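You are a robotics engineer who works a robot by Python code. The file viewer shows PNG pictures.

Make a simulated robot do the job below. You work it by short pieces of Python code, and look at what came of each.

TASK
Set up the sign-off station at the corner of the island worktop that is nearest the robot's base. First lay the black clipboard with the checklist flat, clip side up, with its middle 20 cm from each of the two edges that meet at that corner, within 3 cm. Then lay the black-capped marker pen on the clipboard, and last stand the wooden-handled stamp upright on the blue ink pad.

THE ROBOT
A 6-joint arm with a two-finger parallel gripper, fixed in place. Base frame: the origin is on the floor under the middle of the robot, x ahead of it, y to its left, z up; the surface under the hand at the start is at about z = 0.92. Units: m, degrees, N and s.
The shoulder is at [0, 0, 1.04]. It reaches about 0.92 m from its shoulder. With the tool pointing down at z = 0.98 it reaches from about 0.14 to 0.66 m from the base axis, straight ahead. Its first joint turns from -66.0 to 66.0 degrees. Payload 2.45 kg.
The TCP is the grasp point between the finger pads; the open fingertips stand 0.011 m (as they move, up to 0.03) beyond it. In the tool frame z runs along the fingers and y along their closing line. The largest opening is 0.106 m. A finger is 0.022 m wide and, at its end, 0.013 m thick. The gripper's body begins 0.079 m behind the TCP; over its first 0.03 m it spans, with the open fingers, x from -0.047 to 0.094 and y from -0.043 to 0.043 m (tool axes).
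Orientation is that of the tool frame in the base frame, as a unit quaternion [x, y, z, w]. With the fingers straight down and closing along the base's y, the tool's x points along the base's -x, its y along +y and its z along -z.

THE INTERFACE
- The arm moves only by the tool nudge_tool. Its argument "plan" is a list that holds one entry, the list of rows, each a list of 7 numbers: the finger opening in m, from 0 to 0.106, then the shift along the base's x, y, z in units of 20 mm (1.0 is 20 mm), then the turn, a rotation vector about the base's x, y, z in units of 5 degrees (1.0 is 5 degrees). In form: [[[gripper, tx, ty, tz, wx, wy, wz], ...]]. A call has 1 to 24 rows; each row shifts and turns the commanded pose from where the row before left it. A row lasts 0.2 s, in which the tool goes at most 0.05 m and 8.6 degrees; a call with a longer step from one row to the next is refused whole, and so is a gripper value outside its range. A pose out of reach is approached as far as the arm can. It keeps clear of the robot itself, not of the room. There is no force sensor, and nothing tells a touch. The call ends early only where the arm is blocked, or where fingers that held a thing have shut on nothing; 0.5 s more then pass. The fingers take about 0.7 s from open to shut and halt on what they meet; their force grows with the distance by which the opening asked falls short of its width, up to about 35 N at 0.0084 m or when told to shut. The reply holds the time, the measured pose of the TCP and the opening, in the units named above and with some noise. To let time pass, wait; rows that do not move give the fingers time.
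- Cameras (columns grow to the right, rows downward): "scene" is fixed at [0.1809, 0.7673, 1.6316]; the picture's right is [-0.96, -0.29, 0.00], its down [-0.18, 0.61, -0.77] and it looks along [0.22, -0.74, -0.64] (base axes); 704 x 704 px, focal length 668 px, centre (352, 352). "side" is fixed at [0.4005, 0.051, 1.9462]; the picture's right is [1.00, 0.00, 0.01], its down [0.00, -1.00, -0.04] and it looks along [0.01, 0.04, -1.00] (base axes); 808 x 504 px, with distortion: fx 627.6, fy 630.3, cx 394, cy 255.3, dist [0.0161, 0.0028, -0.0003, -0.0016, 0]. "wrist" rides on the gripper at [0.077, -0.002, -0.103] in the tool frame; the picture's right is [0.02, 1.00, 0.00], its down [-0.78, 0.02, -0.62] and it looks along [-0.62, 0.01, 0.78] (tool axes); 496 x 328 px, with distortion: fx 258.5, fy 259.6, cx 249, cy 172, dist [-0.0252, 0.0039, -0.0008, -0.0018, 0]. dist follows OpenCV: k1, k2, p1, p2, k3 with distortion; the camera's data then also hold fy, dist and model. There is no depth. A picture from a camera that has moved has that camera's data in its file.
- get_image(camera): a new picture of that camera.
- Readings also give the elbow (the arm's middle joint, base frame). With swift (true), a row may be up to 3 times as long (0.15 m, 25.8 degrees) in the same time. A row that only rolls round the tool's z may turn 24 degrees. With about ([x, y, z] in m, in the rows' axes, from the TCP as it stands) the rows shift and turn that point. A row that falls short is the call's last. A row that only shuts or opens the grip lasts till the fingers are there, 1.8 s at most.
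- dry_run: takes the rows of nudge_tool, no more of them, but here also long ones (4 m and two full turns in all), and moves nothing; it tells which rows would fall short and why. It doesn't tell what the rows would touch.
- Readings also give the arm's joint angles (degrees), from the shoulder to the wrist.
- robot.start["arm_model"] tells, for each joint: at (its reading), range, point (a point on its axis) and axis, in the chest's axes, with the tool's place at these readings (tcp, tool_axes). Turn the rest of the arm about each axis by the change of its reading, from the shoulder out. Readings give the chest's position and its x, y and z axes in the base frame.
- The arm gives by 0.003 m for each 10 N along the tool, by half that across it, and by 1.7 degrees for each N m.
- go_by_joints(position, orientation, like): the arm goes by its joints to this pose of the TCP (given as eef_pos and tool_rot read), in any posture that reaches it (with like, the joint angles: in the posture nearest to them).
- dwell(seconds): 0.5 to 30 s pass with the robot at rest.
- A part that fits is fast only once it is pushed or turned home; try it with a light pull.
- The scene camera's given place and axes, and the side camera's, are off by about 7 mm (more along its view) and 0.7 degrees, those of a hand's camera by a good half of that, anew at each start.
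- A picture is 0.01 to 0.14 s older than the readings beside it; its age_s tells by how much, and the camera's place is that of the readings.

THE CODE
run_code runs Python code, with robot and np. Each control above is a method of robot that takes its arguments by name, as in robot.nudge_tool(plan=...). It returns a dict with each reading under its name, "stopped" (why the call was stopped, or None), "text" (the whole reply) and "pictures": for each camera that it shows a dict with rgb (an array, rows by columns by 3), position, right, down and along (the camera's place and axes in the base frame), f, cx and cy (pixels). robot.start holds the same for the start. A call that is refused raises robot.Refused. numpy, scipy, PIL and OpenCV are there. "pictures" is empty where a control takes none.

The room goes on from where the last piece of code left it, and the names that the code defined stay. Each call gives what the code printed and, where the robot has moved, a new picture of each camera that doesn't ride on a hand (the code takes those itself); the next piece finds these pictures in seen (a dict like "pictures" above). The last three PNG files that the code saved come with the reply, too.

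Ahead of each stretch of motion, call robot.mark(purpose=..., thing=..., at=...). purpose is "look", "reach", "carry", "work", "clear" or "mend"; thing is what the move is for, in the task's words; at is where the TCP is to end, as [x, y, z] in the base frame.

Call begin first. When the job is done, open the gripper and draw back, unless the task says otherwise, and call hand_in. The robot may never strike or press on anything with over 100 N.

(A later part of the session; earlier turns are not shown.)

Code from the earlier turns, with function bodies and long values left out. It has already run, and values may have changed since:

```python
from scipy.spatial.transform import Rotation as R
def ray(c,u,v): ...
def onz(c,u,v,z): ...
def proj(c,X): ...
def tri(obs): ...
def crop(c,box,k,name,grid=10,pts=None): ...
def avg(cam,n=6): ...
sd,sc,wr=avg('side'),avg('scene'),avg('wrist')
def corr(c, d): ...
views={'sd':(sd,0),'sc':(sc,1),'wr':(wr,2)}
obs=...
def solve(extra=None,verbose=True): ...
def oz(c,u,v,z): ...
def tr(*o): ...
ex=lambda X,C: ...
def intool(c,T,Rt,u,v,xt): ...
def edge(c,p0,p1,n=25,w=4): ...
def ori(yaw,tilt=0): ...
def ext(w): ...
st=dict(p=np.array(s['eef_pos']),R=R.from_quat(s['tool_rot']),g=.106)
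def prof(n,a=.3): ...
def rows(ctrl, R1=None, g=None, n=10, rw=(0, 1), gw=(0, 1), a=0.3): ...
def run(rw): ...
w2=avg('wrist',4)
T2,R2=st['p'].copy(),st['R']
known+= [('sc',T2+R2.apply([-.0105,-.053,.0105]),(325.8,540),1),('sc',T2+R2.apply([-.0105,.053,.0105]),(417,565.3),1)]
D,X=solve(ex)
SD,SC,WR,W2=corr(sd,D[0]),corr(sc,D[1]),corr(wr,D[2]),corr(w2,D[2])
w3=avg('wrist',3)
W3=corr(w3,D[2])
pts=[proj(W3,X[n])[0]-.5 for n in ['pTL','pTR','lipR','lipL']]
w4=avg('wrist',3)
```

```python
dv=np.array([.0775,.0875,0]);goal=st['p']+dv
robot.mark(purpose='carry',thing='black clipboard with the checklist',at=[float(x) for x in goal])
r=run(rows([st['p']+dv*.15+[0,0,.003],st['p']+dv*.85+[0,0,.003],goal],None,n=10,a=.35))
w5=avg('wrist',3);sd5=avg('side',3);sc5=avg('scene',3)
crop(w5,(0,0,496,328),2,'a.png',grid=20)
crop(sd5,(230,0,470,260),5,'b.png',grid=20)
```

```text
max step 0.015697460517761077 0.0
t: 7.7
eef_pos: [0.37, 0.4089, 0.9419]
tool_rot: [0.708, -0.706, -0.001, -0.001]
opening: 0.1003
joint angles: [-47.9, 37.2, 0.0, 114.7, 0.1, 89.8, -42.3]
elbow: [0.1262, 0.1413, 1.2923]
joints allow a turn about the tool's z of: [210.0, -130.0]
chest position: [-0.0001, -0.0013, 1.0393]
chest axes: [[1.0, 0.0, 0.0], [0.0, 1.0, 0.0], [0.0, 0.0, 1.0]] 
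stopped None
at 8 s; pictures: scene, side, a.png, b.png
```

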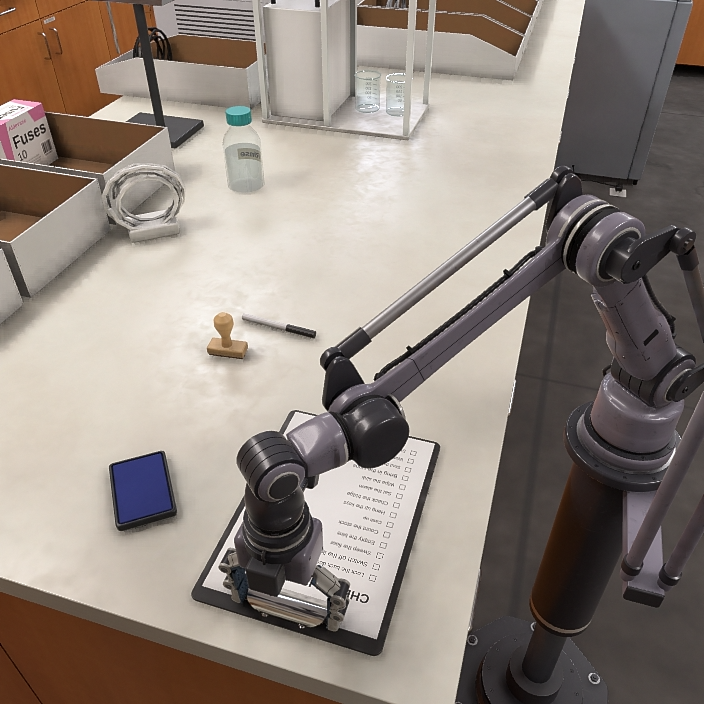

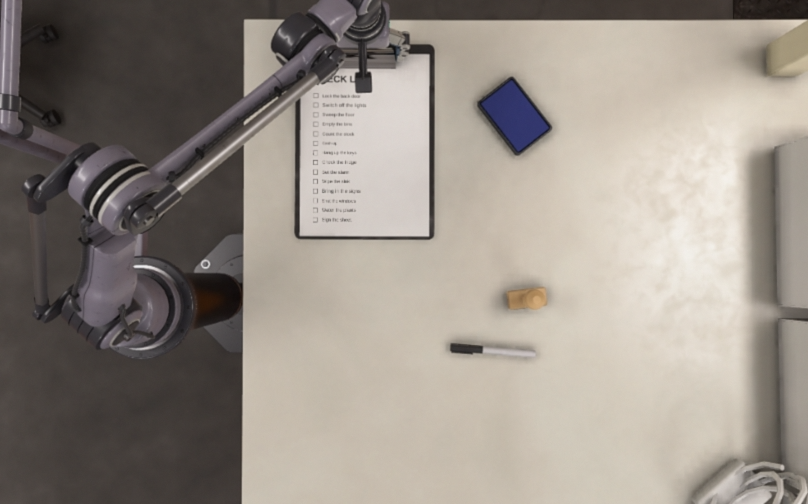

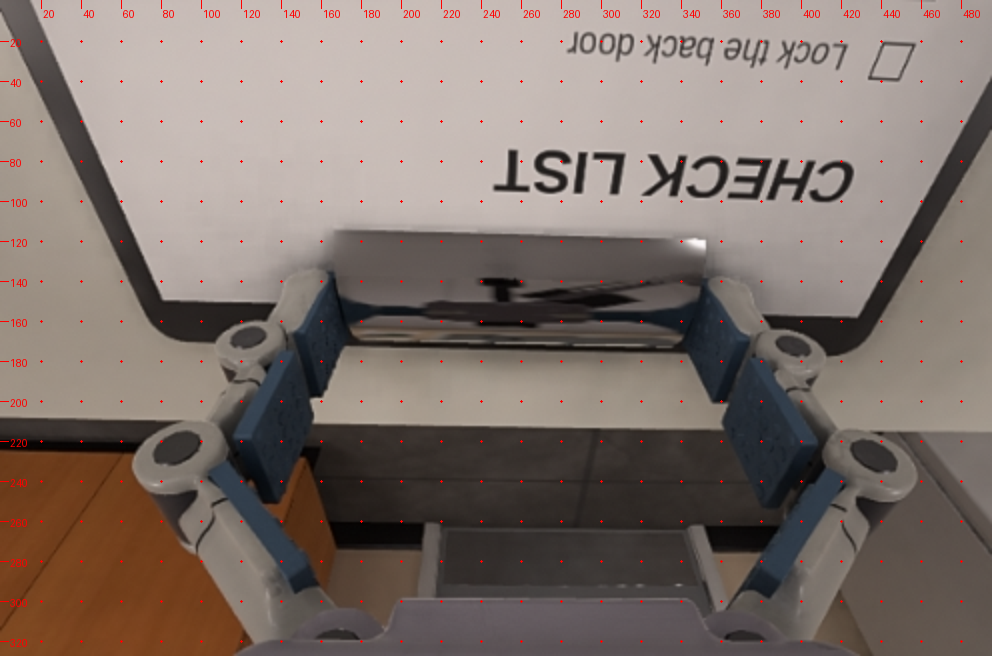

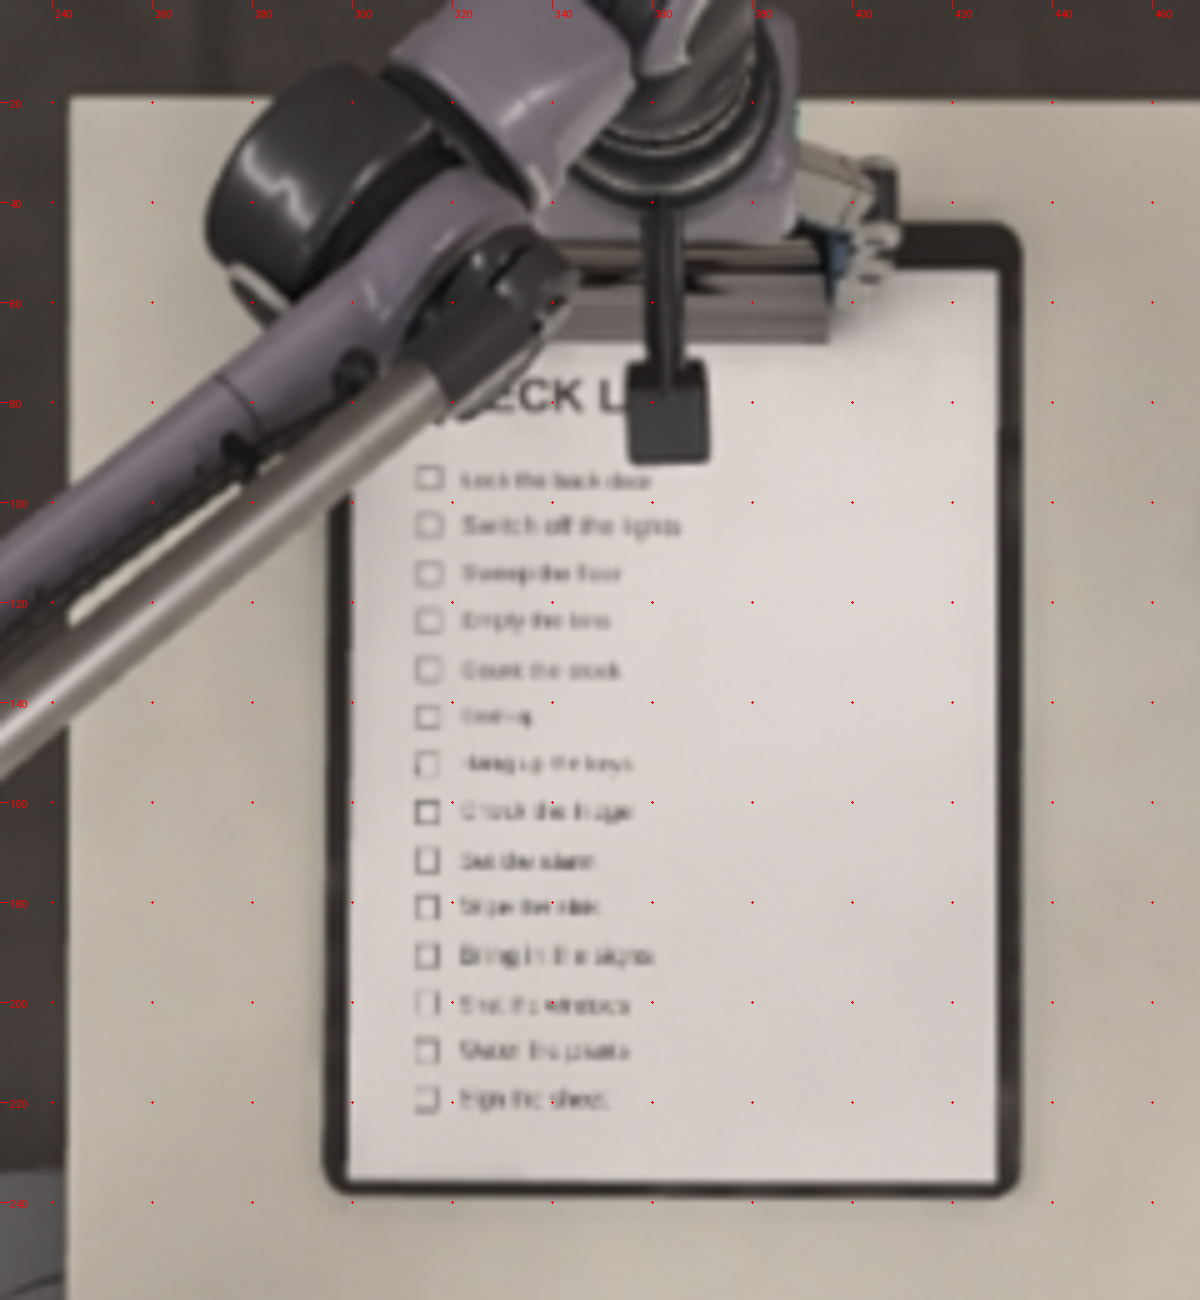

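```python
zp=.9227;zt=.9187
def boardmid(c):
    t=np.mean([oz(SD,*q,zp) for q in edge(c,(412,44),(426,44),3,2.5)],0);b=np.mean([oz(SD,*q,zp) for q in edge(c,(305,238.7),(425,239.2),5,1.2)],0)
    l=np.mean([oz(SD,*q,zp) for q in edge(c,(294.6,110),(294.2,225),5,2)],0);rr=np.mean([oz(SD,*q,zp) for q in edge(c,(434,110),(433.6,225),5,2)],0)
    m=np.array([(l[0]+rr[0])/2,(t[1]+b[1])/2]);cn=oz(SD,243.3,18.9,zt)
    print('size',rr[0]-l[0],t[1]-b[1],'middle',m,'from edges',m[0]-cn[0],cn[1]-m[1]);return m[0]-cn[0],cn[1]-m[1]
a,b=boardmid(sd5)
assert abs(a-.2)<.01 and abs(b-.2)<.01
up=st['p']+[0,0,.03]
robot.mark(purpose='clear',thing='black clipboard with the checklist',at=[float(x) for x in up])
st['g']=.106
r=run([[.106,0,0,0,0,0,0]]+rows([up],None,n=3))
pen=(X['penA']+X['penB'])/2;pd=X['penB']-X['penA'];pyaw=np.degrees(np.arctan2(pd[1],pd[0]));print(pen,pyaw)
robot.mark(purpose='reach',thing='black-capped marker pen',at=[float(pen[0]),float(pen[1]),.950])
r=run(rows([[.39,.35,1.08],[.55,-.07,1.12],[pen[0],pen[1],.985]],ori(pyaw),g=.042,n=17,a=.25,rw=(0,.95),gw=(.1,.8)))
w6=avg('wrist',4);W6=corr(w6,D[2])
pts=[proj(W6,X[n])[0]-.5 for n in ['penA','penM','penB','stop']];print(pts)
crop(w6,(0,0,496,328),3,'a.png',grid=20,pts=pts)
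```

```text
size 0.22651165408176333 0.318206692885506 middle [0.3677 0.2671] from edges 0.19742911691102985 0.20030829245021015
max step 0.012788198178986465 0.0
t: 9.1
eef_pos: [0.3677, 0.4083, 0.9711]
tool_rot: [0.708, -0.706, -0.001, -0.001]
opening: 0.1061
joint angles: [-47.8, 34.8, 0.0, 110.0, 0.1, 89.9, -42.3]
elbow: [0.1203, 0.1316, 1.2945]
joints allow a turn about the tool's z of: [210.0, -130.0]
chest position: [-0.0001, -0.0013, 1.0393]
chest axes: [[1.0, 0.0, 0.0], [0.0, 1.0, 0.0], [0.0, 0.0, 1.0]] 
stopped None
[ 0.5739 -0.071   0.9244] -4.808221804416054
max step 0.041888313801943855 7.186187355396797
t: 12.9
eef_pos: [0.5754, -0.0713, 0.9847]
tool_rot: [0.04, 0.999, 0.0, 0.0]
opening: 0.0419
joint angles: [7.1, 40.0, 0.0, 103.6, 0.1, 90.0, -2.5]
elbow: [0.1991, -0.0246, 1.279]
joints allow a turn about the tool's z of: [170.0, -170.0]
chest position: [-0.0001, -0.0013, 1.0393]
chest axes: [[1.0, 0.0, 0.0], [0.0, 1.0, 0.0], [0.0, 0.0, 1.0]] 
stopped None
[array([258.4313,  -0.2032]), array([255.3022,  91.8932]), array([250.9312, 186.2314]), array([393.4249, 238.7471])]
at 13 s; pictures: scene, side, a.png
```

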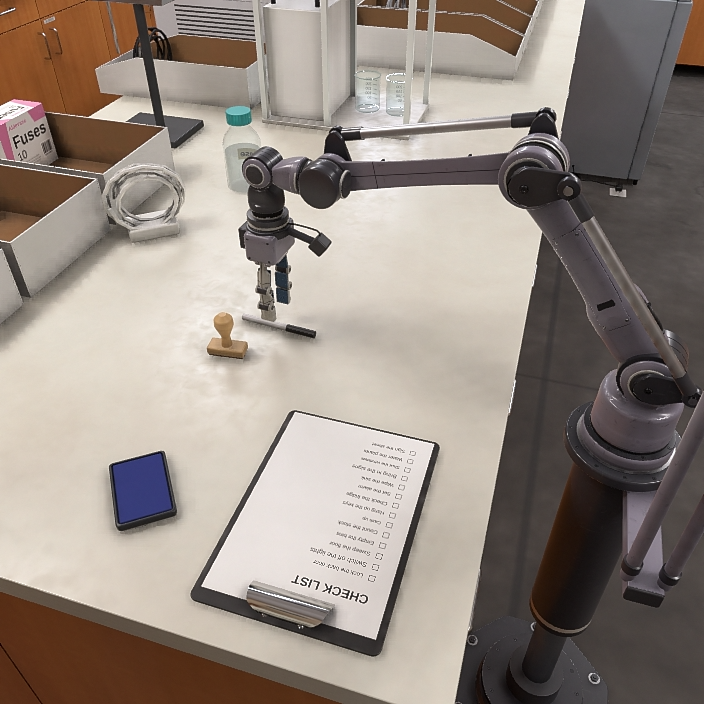

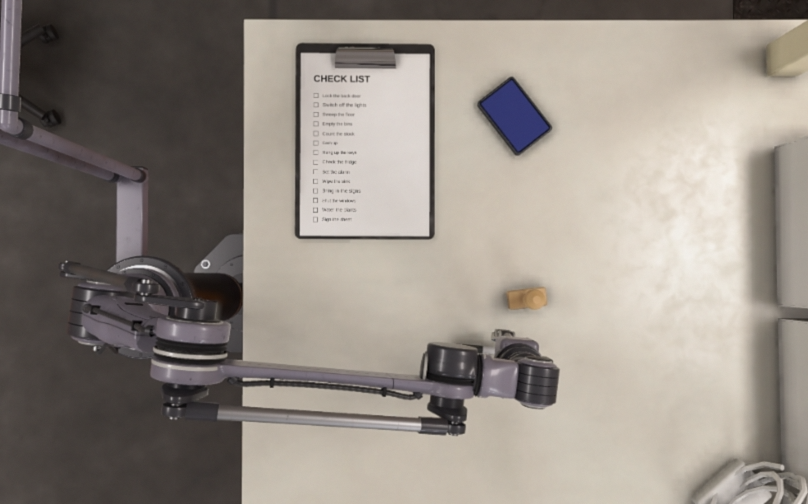

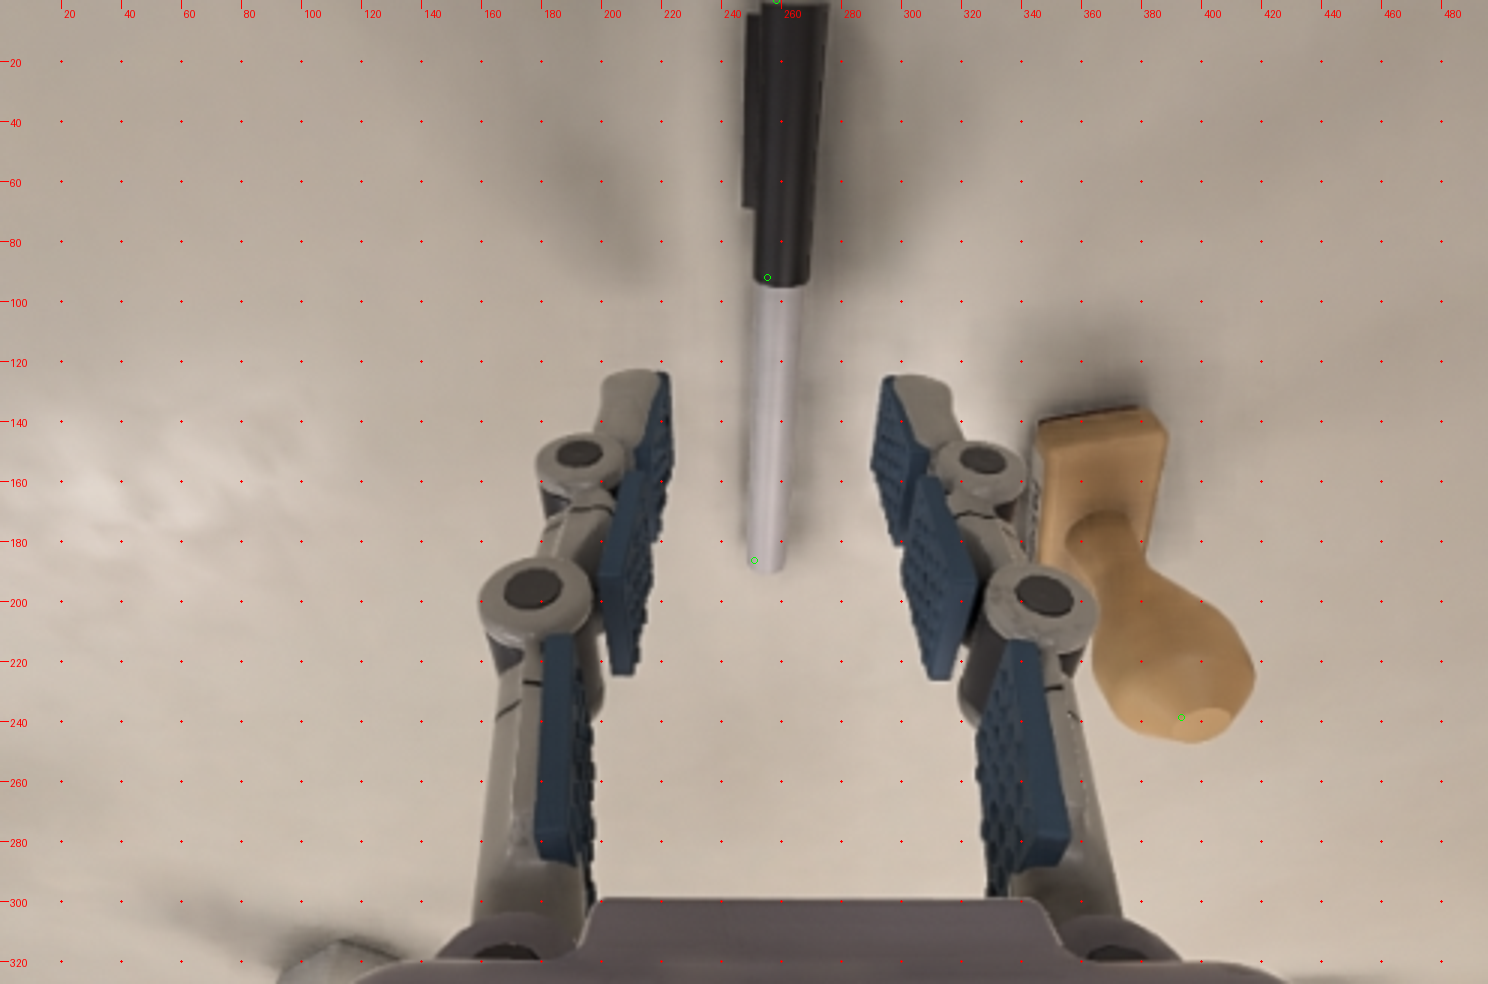

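```python
T6,R6=st['p'].copy(),st['R']
print([oz(W6,*uv,.9245) for uv in [(264.5,1),(260,92.5),(254.6,187.5)]])
print('tri',tr((W6,260,92.5),(SC,286.3,327)),tr((W6,254.6,187.5),(SD,535,353.4)),tr((W6,399,241),(SD,536.4,299.2),(SC,222,314)))
print('tips',[intool(W6,T6,R6,*uv,xt) for uv,xt in [((222.5,123.5),.0105),((294,125),.0105),((224,153),-.0105),((289.7,154.5),-.0105)]])
print('pivots',[intool(W6,T6,R6,*uv,.0125) for uv in [(192.7,150.7),(327,153),(177,195.7),(347.7,198)]])
print('pivots open',[intool(W2,T2,R2,*uv,.0125) for uv in [(113.5,173.3),(406.5,178),(74,231.7),(451,235.5)]])
print('cap dia',np.linalg.norm(oz(W6,250.7,90,.9245)-oz(W6,269.3,90,.9245)),'barrel',np.linalg.norm(oz(W6,251.3,100,.9245)-oz(W6,267.5,100,.9245)))
```

```text
[array([ 0.506 , -0.0619,  0.9245]), array([ 0.5582, -0.0661,  0.9245]), array([ 0.6439, -0.0736,  0.9245])]
tri (array([ 0.5567, -0.0662,  0.9274]), [0.0003, 0.0003]) (array([ 0.6417, -0.0749,  0.9274]), [0.0013, 0.0013]) (array([0.6281, 0.0145, 0.9971]), [0.001, 0.0013, 0.0008])
tips [array([ 0.0105, -0.0194,  0.0284]), array([0.0105, 0.0234, 0.0284]), array([-0.0105, -0.0193,  0.0282]), array([-0.0105,  0.0233,  0.0278])]
pivots [array([ 0.0125, -0.0314, -0.0039]), array([ 0.0125,  0.0352, -0.0038]), array([ 0.0125, -0.0322, -0.0358]), array([ 0.0125,  0.036 , -0.0356])]
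pivots open [array([ 0.0125, -0.0656, -0.0192]), array([ 0.0125,  0.0661, -0.0184]), array([ 0.0125, -0.0662, -0.0514]), array([ 0.0125,  0.0672, -0.0504])]
cap dia 0.012543647508285178 barrel 0.011194103220487889
at 13 s; pictures: none, as the robot has not moved
```

```python
gp=[.5735,-.0692,.9492]
robot.mark(purpose='reach',thing='black-capped marker pen',at=gp)
rw=rows([gp],ori(pyaw),g=.034,n=5)
r=run(rw+[[.034,0,0,0,0,0,0],[.0,0,0,0,0,0,0]])
w7=avg('wrist',3);W7=corr(w7,D[2])
crop(w7,(120,0,400,260),4,'a.png',grid=20)
crop(avg('scene',3),(225,280,335,355),10,'c.png')
```

```text
max step 0.009108465410214378 0.056887226753457296
t: 14.7
eef_pos: [0.5732, -0.0672, 0.9495]
tool_rot: [0.043, 0.999, 0.0, 0.0]
opening: 0.0131
joint angles: [6.8, 41.5, 0.0, 109.8, 0.0, 90.0, -1.9]
elbow: [0.2078, -0.0267, 1.2745]
joints allow a turn about the tool's z of: [170.0, -170.0]
chest position: [-0.0001, -0.0013, 1.0393]
chest axes: [[1.0, 0.0, 0.0], [0.0, 1.0, 0.0], [0.0, 0.0, 1.0]] 
stopped None
at 15 s; pictures: scene, side, a.png, c.png
```

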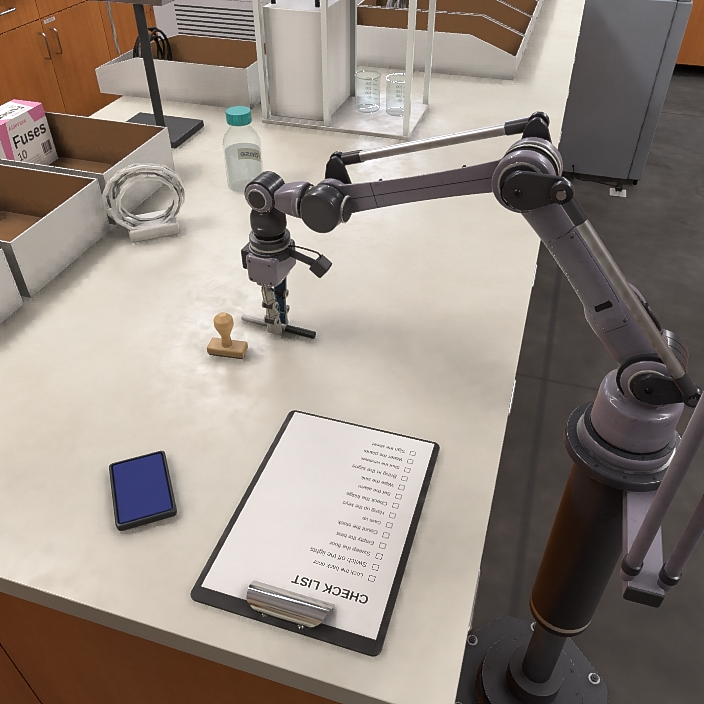

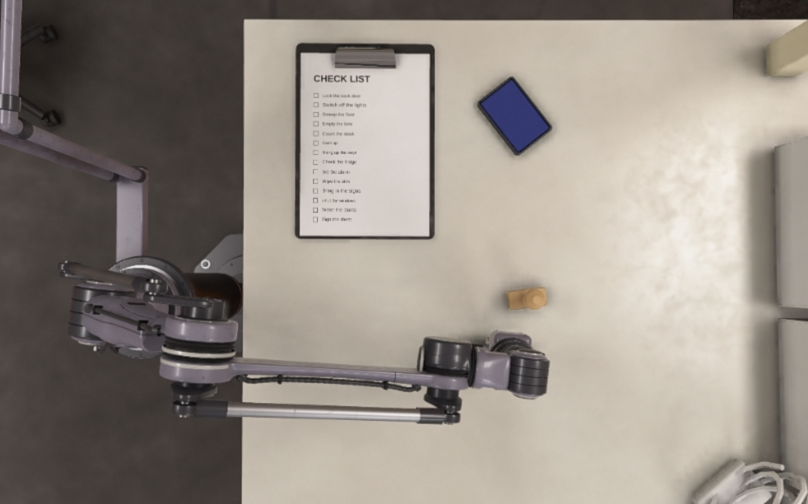

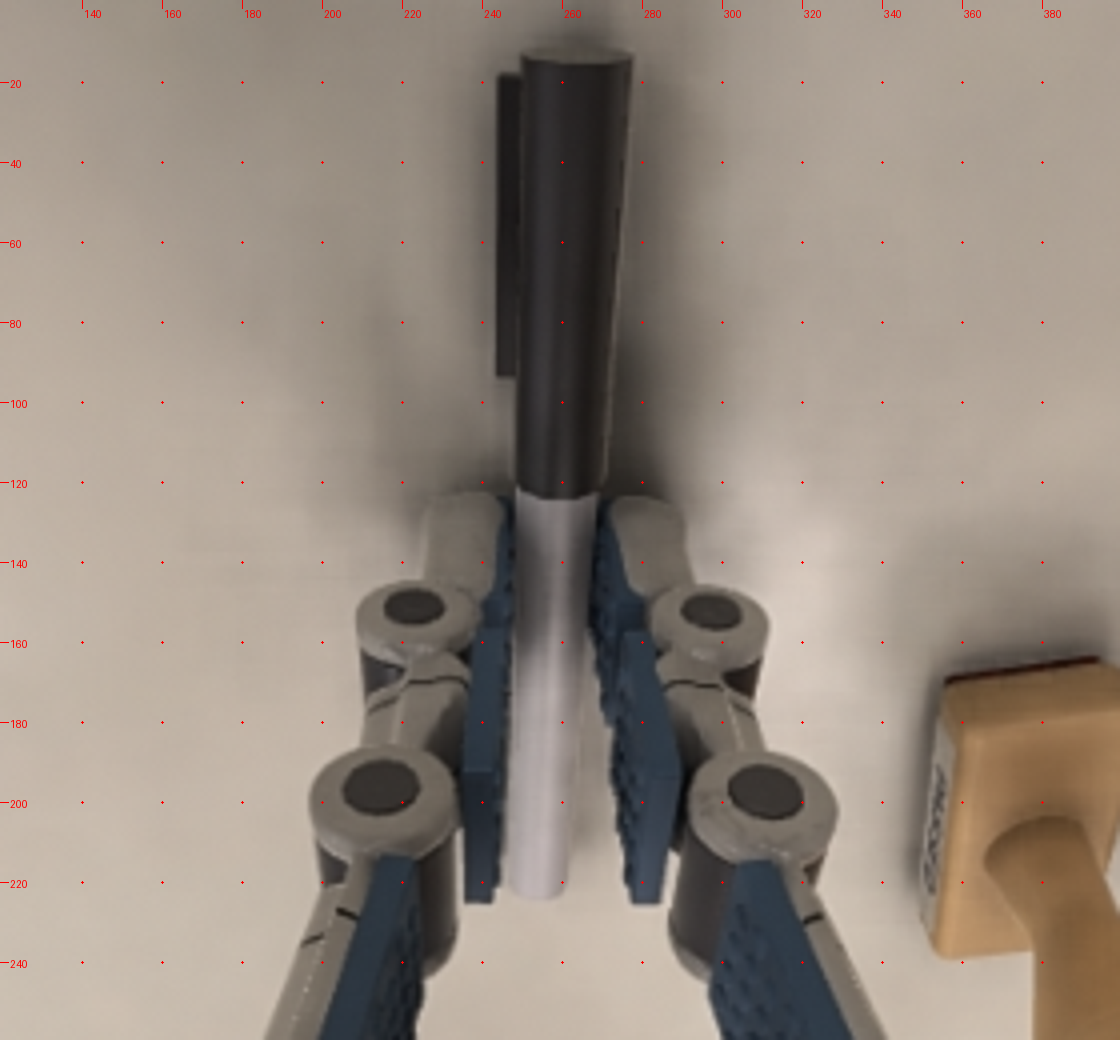

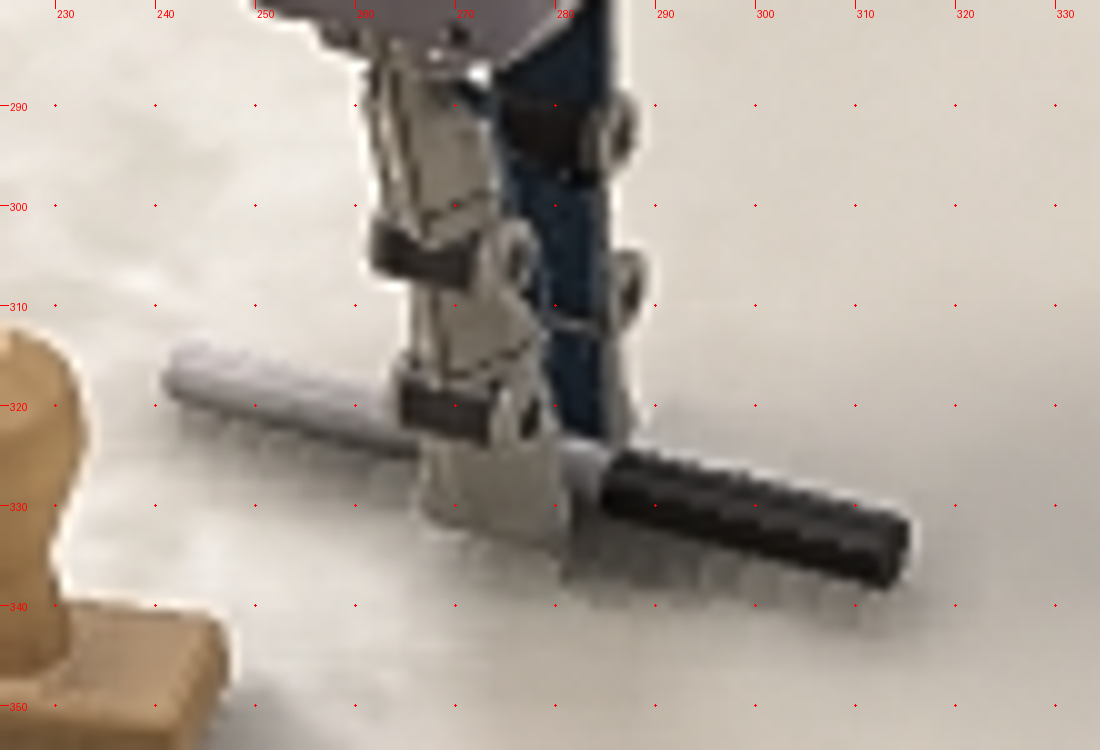

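```python
sc7=avg('scene',4);sd7=avg('side',4)
boardmid(sd7)
top=np.array([oz(SD,*q,zp-.0005) for q in edge(sd7,(305,43.5),(426,44),9,2.5)]);k=np.polyfit(top[:,0],top[:,1],1)
zs=[]
for q in edge(sc7,(203,603),(365,653),9,3):
    o,d=ray(SC,q[0]+.5,q[1]+.5);t=(k[0]*o[0]+k[1]-o[1])/(d[1]-k[0]*d[0]);zs.append((o+t*d)[2])
print('board bottom z',np.array(zs))
def poses(rw):
    p=st['p'].copy();Q=st['R'];out=[]
    for x in rw:
        p=p+np.array(x[1:4])*.02;Q=R.from_rotvec(np.array(x[4:])*5,degrees=True)*Q;out.append((p,Q))
    return out
rw=rows([[.56,-.062,1.07],[.385,.24,1.07],[.378,.252,.9555]],ori(48),n=16,a=.3)
for pp,Q in poses(rw):
    S=pp+Q.apply([[x,0,.025] for x in np.linspace(-.07,.07,15)])
    print(pp,round(min(np.linalg.norm(S-[.629,.014,z],axis=1).min() for z in (.93,.96,.98)),3))
```

```text
size 0.22664400460816214 0.31792038108957976 middle [0.3681 0.2676] from edges 0.19778647670627705 0.1998372572205685
board bottom z [0.9144 0.9149 0.9145 0.9147 0.915  0.9148 0.9148 0.9151 0.9149]
[ 0.5724 -0.0667  0.9553] 0.085
[ 0.5688 -0.0627  0.9712] 0.08
[ 0.5597 -0.0502  0.9919] 0.064
[ 0.5454 -0.0283  1.0107] 0.04
[ 0.5281 -0.0008  1.0246] 0.037
[0.5101 0.0286 1.0336] 0.066
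[0.4919 0.0588 1.0387] 0.102
[0.4736 0.0893 1.0406] 0.14
[0.4554 0.1199 1.0394] 0.179
[0.4374 0.1504 1.035 ] 0.218
[0.4198 0.1803 1.0269] 0.256
[0.4032 0.2087 1.0141] 0.293
[0.3897 0.2319 0.9964] 0.322
[0.3815 0.246  0.9766] 0.339
[0.3785 0.2512 0.9611] 0.345
[0.378  0.252  0.9555] 0.346
at 15 s; pictures: none, as the robot has not moved
```

```python
for z in (.921,.923,.925,.927):
    print(z,np.linalg.norm(oz(W7,263.5,13,z)-oz(W7,253.5,221,z)),np.linalg.norm(oz(W6,264.5,1,z)-oz(W6,254.6,187.5,z)),np.linalg.norm(oz(SD,450,346.6,z)-oz(SD,535,353.4,z)))
print(tr((W7,263.5,13),(W6,264.5,1)),tr((W7,253.5,221),(W6,254.6,187.5)))
xe=np.array([oz(SC,*q,.917) for q in edge(sc7,(488,515),(463,660),7,4)]);print(xe)
k=np.polyfit(xe[:,1],xe[:,0],1)
for q in edge(w2,(476,6),(403,165),7,3):
    o,d=ray(W2,q[0]+.5,q[1]+.5);t=(.1702-o[0])/d[0];print(o+t*d)
rw=rows([[.545,-.07,1.075],[.385,.19,1.075],[.378,.252,.9555]],ori(48),n=16,a=.3,rw=(.2,.95))
print([round(min(np.linalg.norm(pp+Q.apply([[x,0,.025] for x in np.linspace(-.07,.07,15)])-[.629,.014,z],axis=1).min() for z in (.93,.96,.98)),3) for pp,Q in poses(rw)])
```

```text
0.921 0.14217976745247093 0.14127638595505684 0.13822974712515662
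0.923 0.14010256400194585 0.13965042094515406 0.13795834352167327
0.925 0.13802536055142064 0.13802445593525137 0.13768693991818984
0.927 0.1359481571008953 0.1363984909253487 0.13741553631470627
(array([ 0.5054, -0.0624,  0.9307]), [0.0003, 0.0003]) (array([ 0.6429, -0.0739,  0.9257]), [0.0003, 0.0003])
[[0.1698 0.2091 0.917 ]
 [0.17   0.2467 0.917 ]
 [0.1699 0.282  0.917 ]
 [0.1699 0.3152 0.917 ]
 [0.1683 0.3462 0.917 ]
 [0.1699 0.3758 0.917 ]
 [0.1695 0.4035 0.917 ]]
[0.1702 0.254  0.9169]
[0.1702 0.2673 0.9167]
[0.1702 0.2821 0.9167]
[0.1702 0.2988 0.9166]
[0.1702 0.3176 0.9166]
[0.1702 0.339  0.9168]
[0.1702 0.3638 0.9166]
[np.float64(0.086), np.float64(0.085), np.float64(0.076), np.float64(0.061), np.float64(0.053), np.float64(0.068), np.float64(0.099), np.float64(0.135), np.float64(0.174), np.float64(0.213), np.float64(0.252), np.float64(0.289), np.float64(0.319), np.float64(0.336), np.float64(0.344), np.float64(0.346)]
at 15 s; pictures: none, as the robot has not moved
```

```python
gp=[.378,.252,.9535]
robot.mark(purpose='carry',thing='black-capped marker pen',at=gp)
r=run(rows([[.545,-.07,1.075],[.382,.21,1.075],gp],ori(48),n=17,a=.33,rw=(.2,.92)))
w8=avg('wrist',3);W8=corr(w8,D[2]);sc8=avg('scene',3)
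crop(w8,(0,0,496,328),3,'a.png',grid=20)
crop(sc8,(255,455,385,545),9,'c.png')
```

```text
max step 0.034811412353208546 5.688597704275652
t: 16.6
eef_pos: [0.4788, 0.0516, 1.0422]
tool_rot: [-0.098, 0.995, -0.005, 0.002]
opening: 0.0002
joint angles: [-6.3, 19.0, 0.0, 103.6, -0.5, 89.8, -5.0]
elbow: [0.1003, 0.0102, 1.3342]
joints allow a turn about the tool's z of: [170.0, -160.0]
chest position: [-0.0001, -0.0013, 1.0393]
chest axes: [[1.0, -0.0001, 0.0], [0.0001, 1.0, 0.0], [0.0, 0.0, 1.0]]
stopped in row 8: the held thing left the tool; the commanded pose is now the measured one 
stopped stopped in row 8: the held thing left the tool; the commanded pose is now the measured one
at 17 s; pictures: scene, side, a.png, c.png
```

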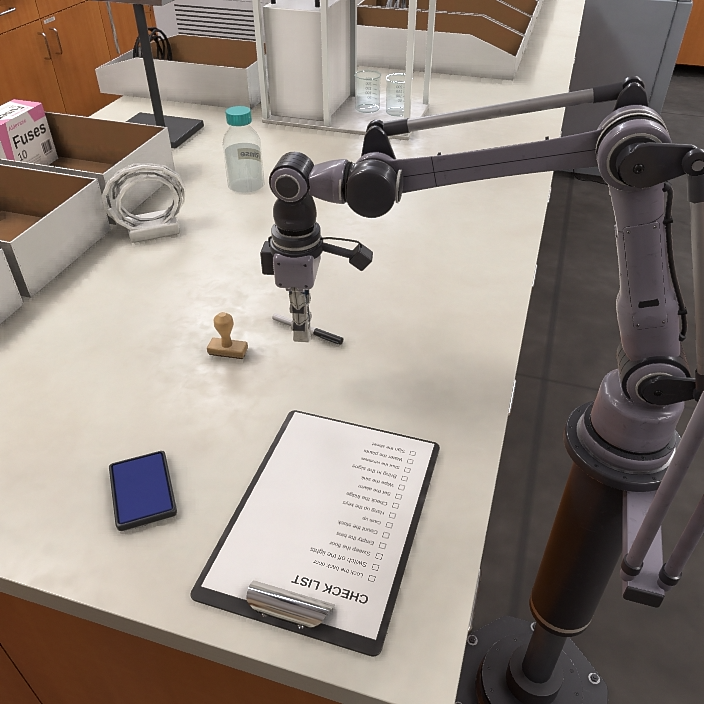

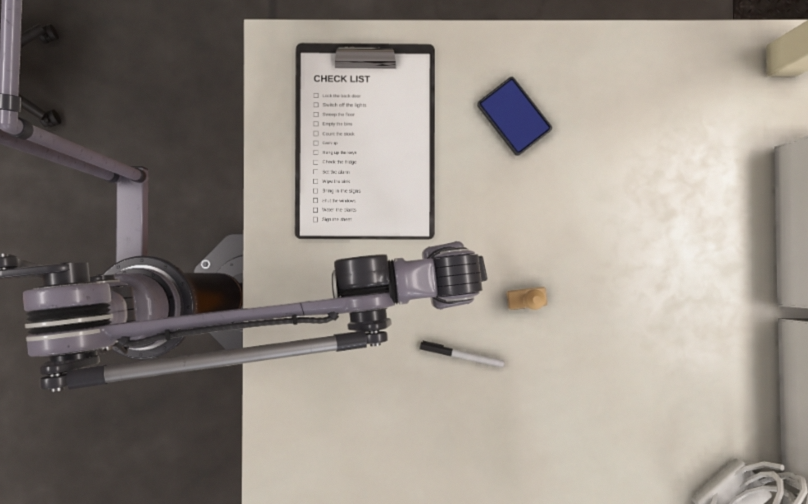

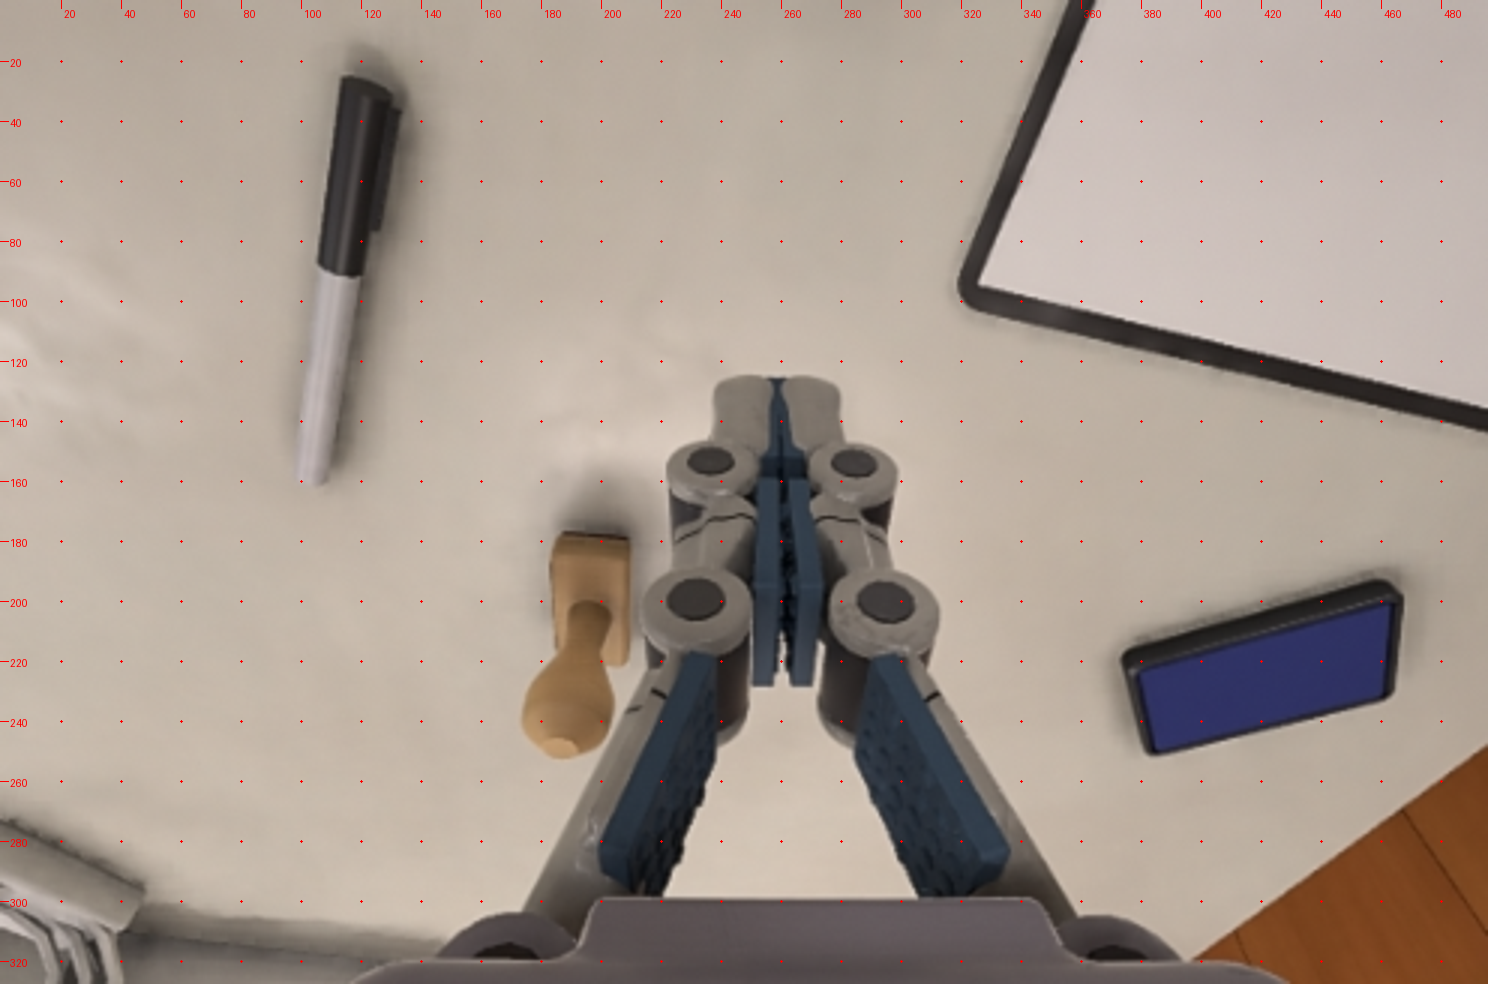

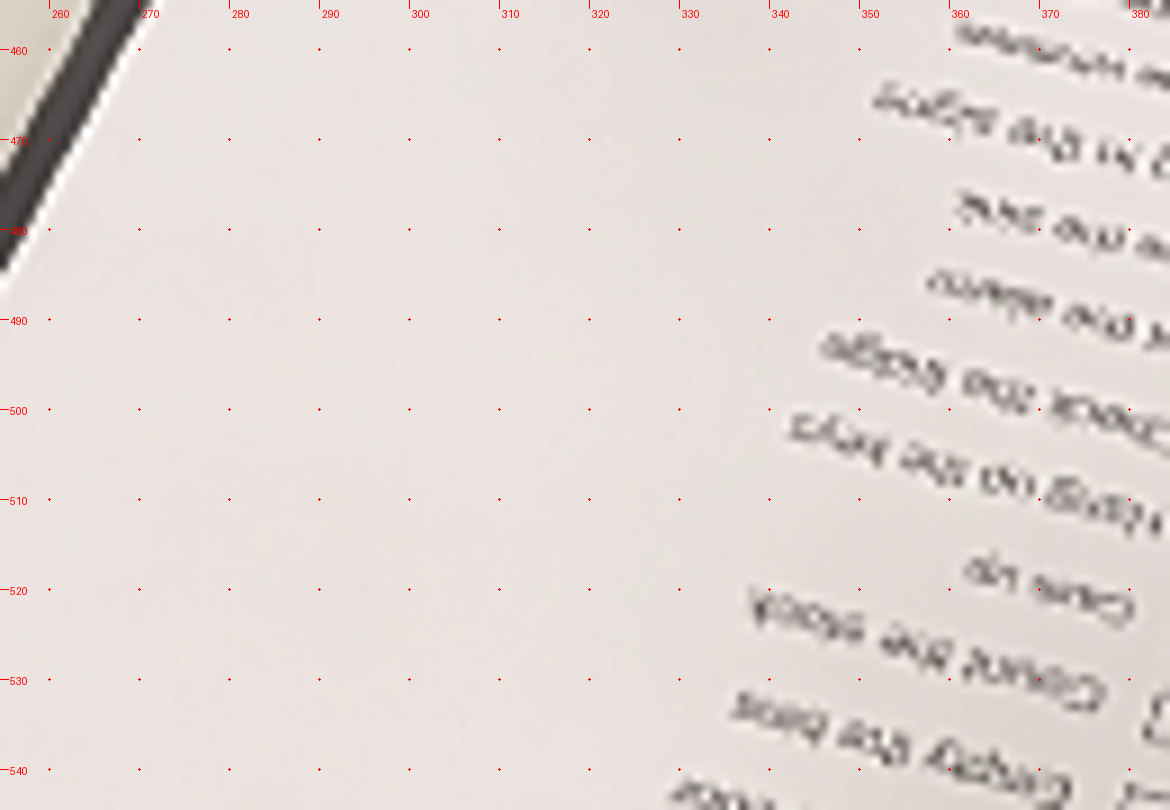

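```python
sd8=avg('side',4)
crop(sd8,(405,325,520,380),10,'a.png')
crop(w8,(85,10,145,170),6,'b.png')
crop(w7,(205,105,315,185),12,'c.png')
for y in (-.048,-.051,-.054):
    o,d=ray(SC,273.5,333.5);print('tip bottom',o+d*(y-o[1])/d[1])
print('pen',tr((W8,121.5,27.5),(SD,419.7,345)),tr((W8,103.5,159),(SD,503,364)))
print('paper',tr((W8,325.3,94.5),(SD,429,236.3)))
print('stamp top',tr((W8,186.5,248.7),(SD,536.4,299.2),(SC,222,314)))
```

```text
tip bottom [ 0.5735 -0.048   0.924 ]
tip bottom [ 0.575  -0.051   0.9214]
tip bottom [ 0.5764 -0.054   0.9188]
pen (array([ 0.4566, -0.0624,  0.9243]), [0.0001, 0.0001]) (array([ 0.591 , -0.0922,  0.9264]), [0.001, 0.001])
paper (array([0.4717, 0.1122, 0.9283]), [0.0004, 0.0004])
stamp top (array([0.6288, 0.0138, 0.996 ]), [0.0006, 0.0006, 0.0005])
at 17 s; pictures: a.png, b.png, c.png
```

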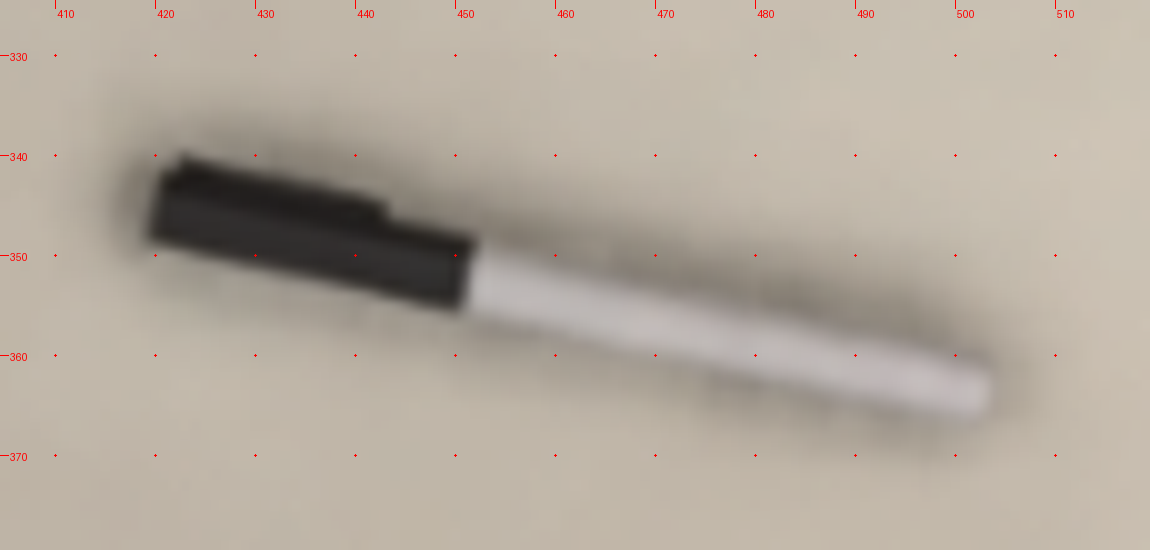

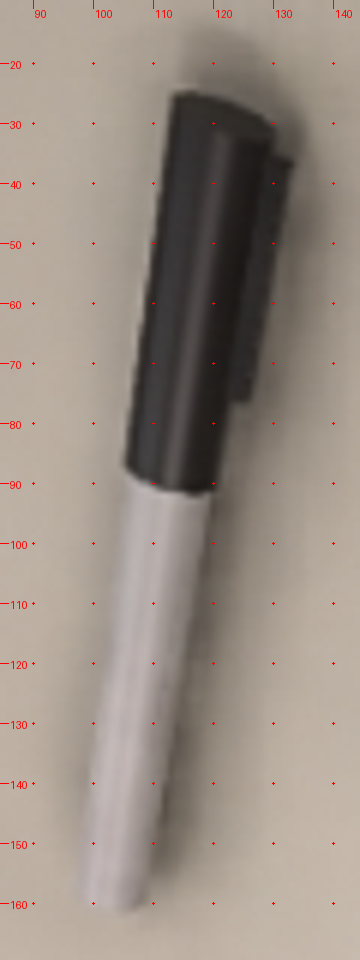

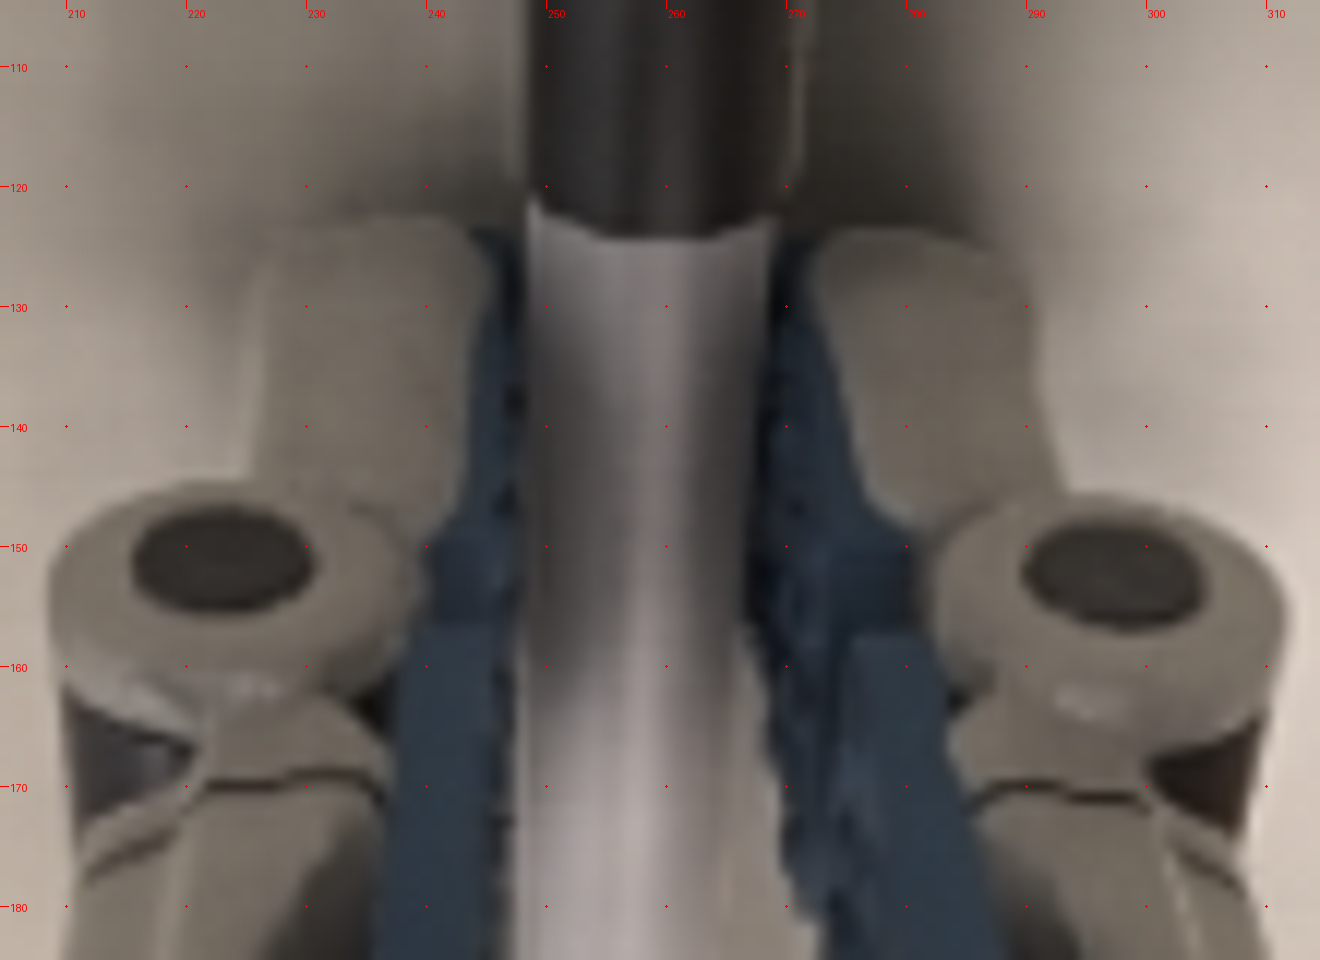

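```python
A=(oz(W8,121.5,28,.924)+oz(SD,419.8,345,.924))/2;B=(oz(W8,103.5,159,.924)+oz(SD,503.3,363.8,.924))/2
u=(B-A)/np.linalg.norm(B-A);pyaw=np.degrees(np.arctan2(u[1],u[0]));c=A+u*.0675;print(A,B,c,pyaw)
gp=[float(c[0]),float(c[1]+.001),.946]
robot.mark(purpose='mend',thing='black-capped marker pen',at=gp)
r=run(rows([[gp[0],gp[1],1.04],[gp[0],gp[1],1.0],gp],ori(pyaw),g=.038,n=12,a=.45,rw=(0,.75),gw=(0,.5)))
w9=avg('wrist',3);W9=corr(w9,D[2])
crop(w9,(120,0,400,260),4,'a.png',grid=20)
crop(avg('scene',3),(255,285,365,360),10,'c.png')
```

```text
[ 0.4569 -0.0625  0.924 ] [ 0.5924 -0.0928  0.924 ] [ 0.5228 -0.0772  0.924 ] -12.593221224963205
max step 0.024206945236322032 3.934647587669769
t: 19.1
eef_pos: [0.5226, -0.0768, 0.9495]
tool_rot: [0.109, 0.994, 0.002, -0.002]
opening: 0.0385
joint angles: [8.3, 33.2, 0.0, 115.9, 0.1, 90.3, 4.0]
elbow: [0.1698, -0.0233, 1.2995]
joints allow a turn about the tool's z of: [160.0, -170.0]
chest position: [-0.0003, -0.0013, 1.0393]
chest axes: [[1.0, 0.0, 0.0002], [0.0, 1.0, 0.0], [-0.0002, 0.0, 1.0]] 
stopped None
at 19 s; pictures: scene, side, a.png, c.png
```

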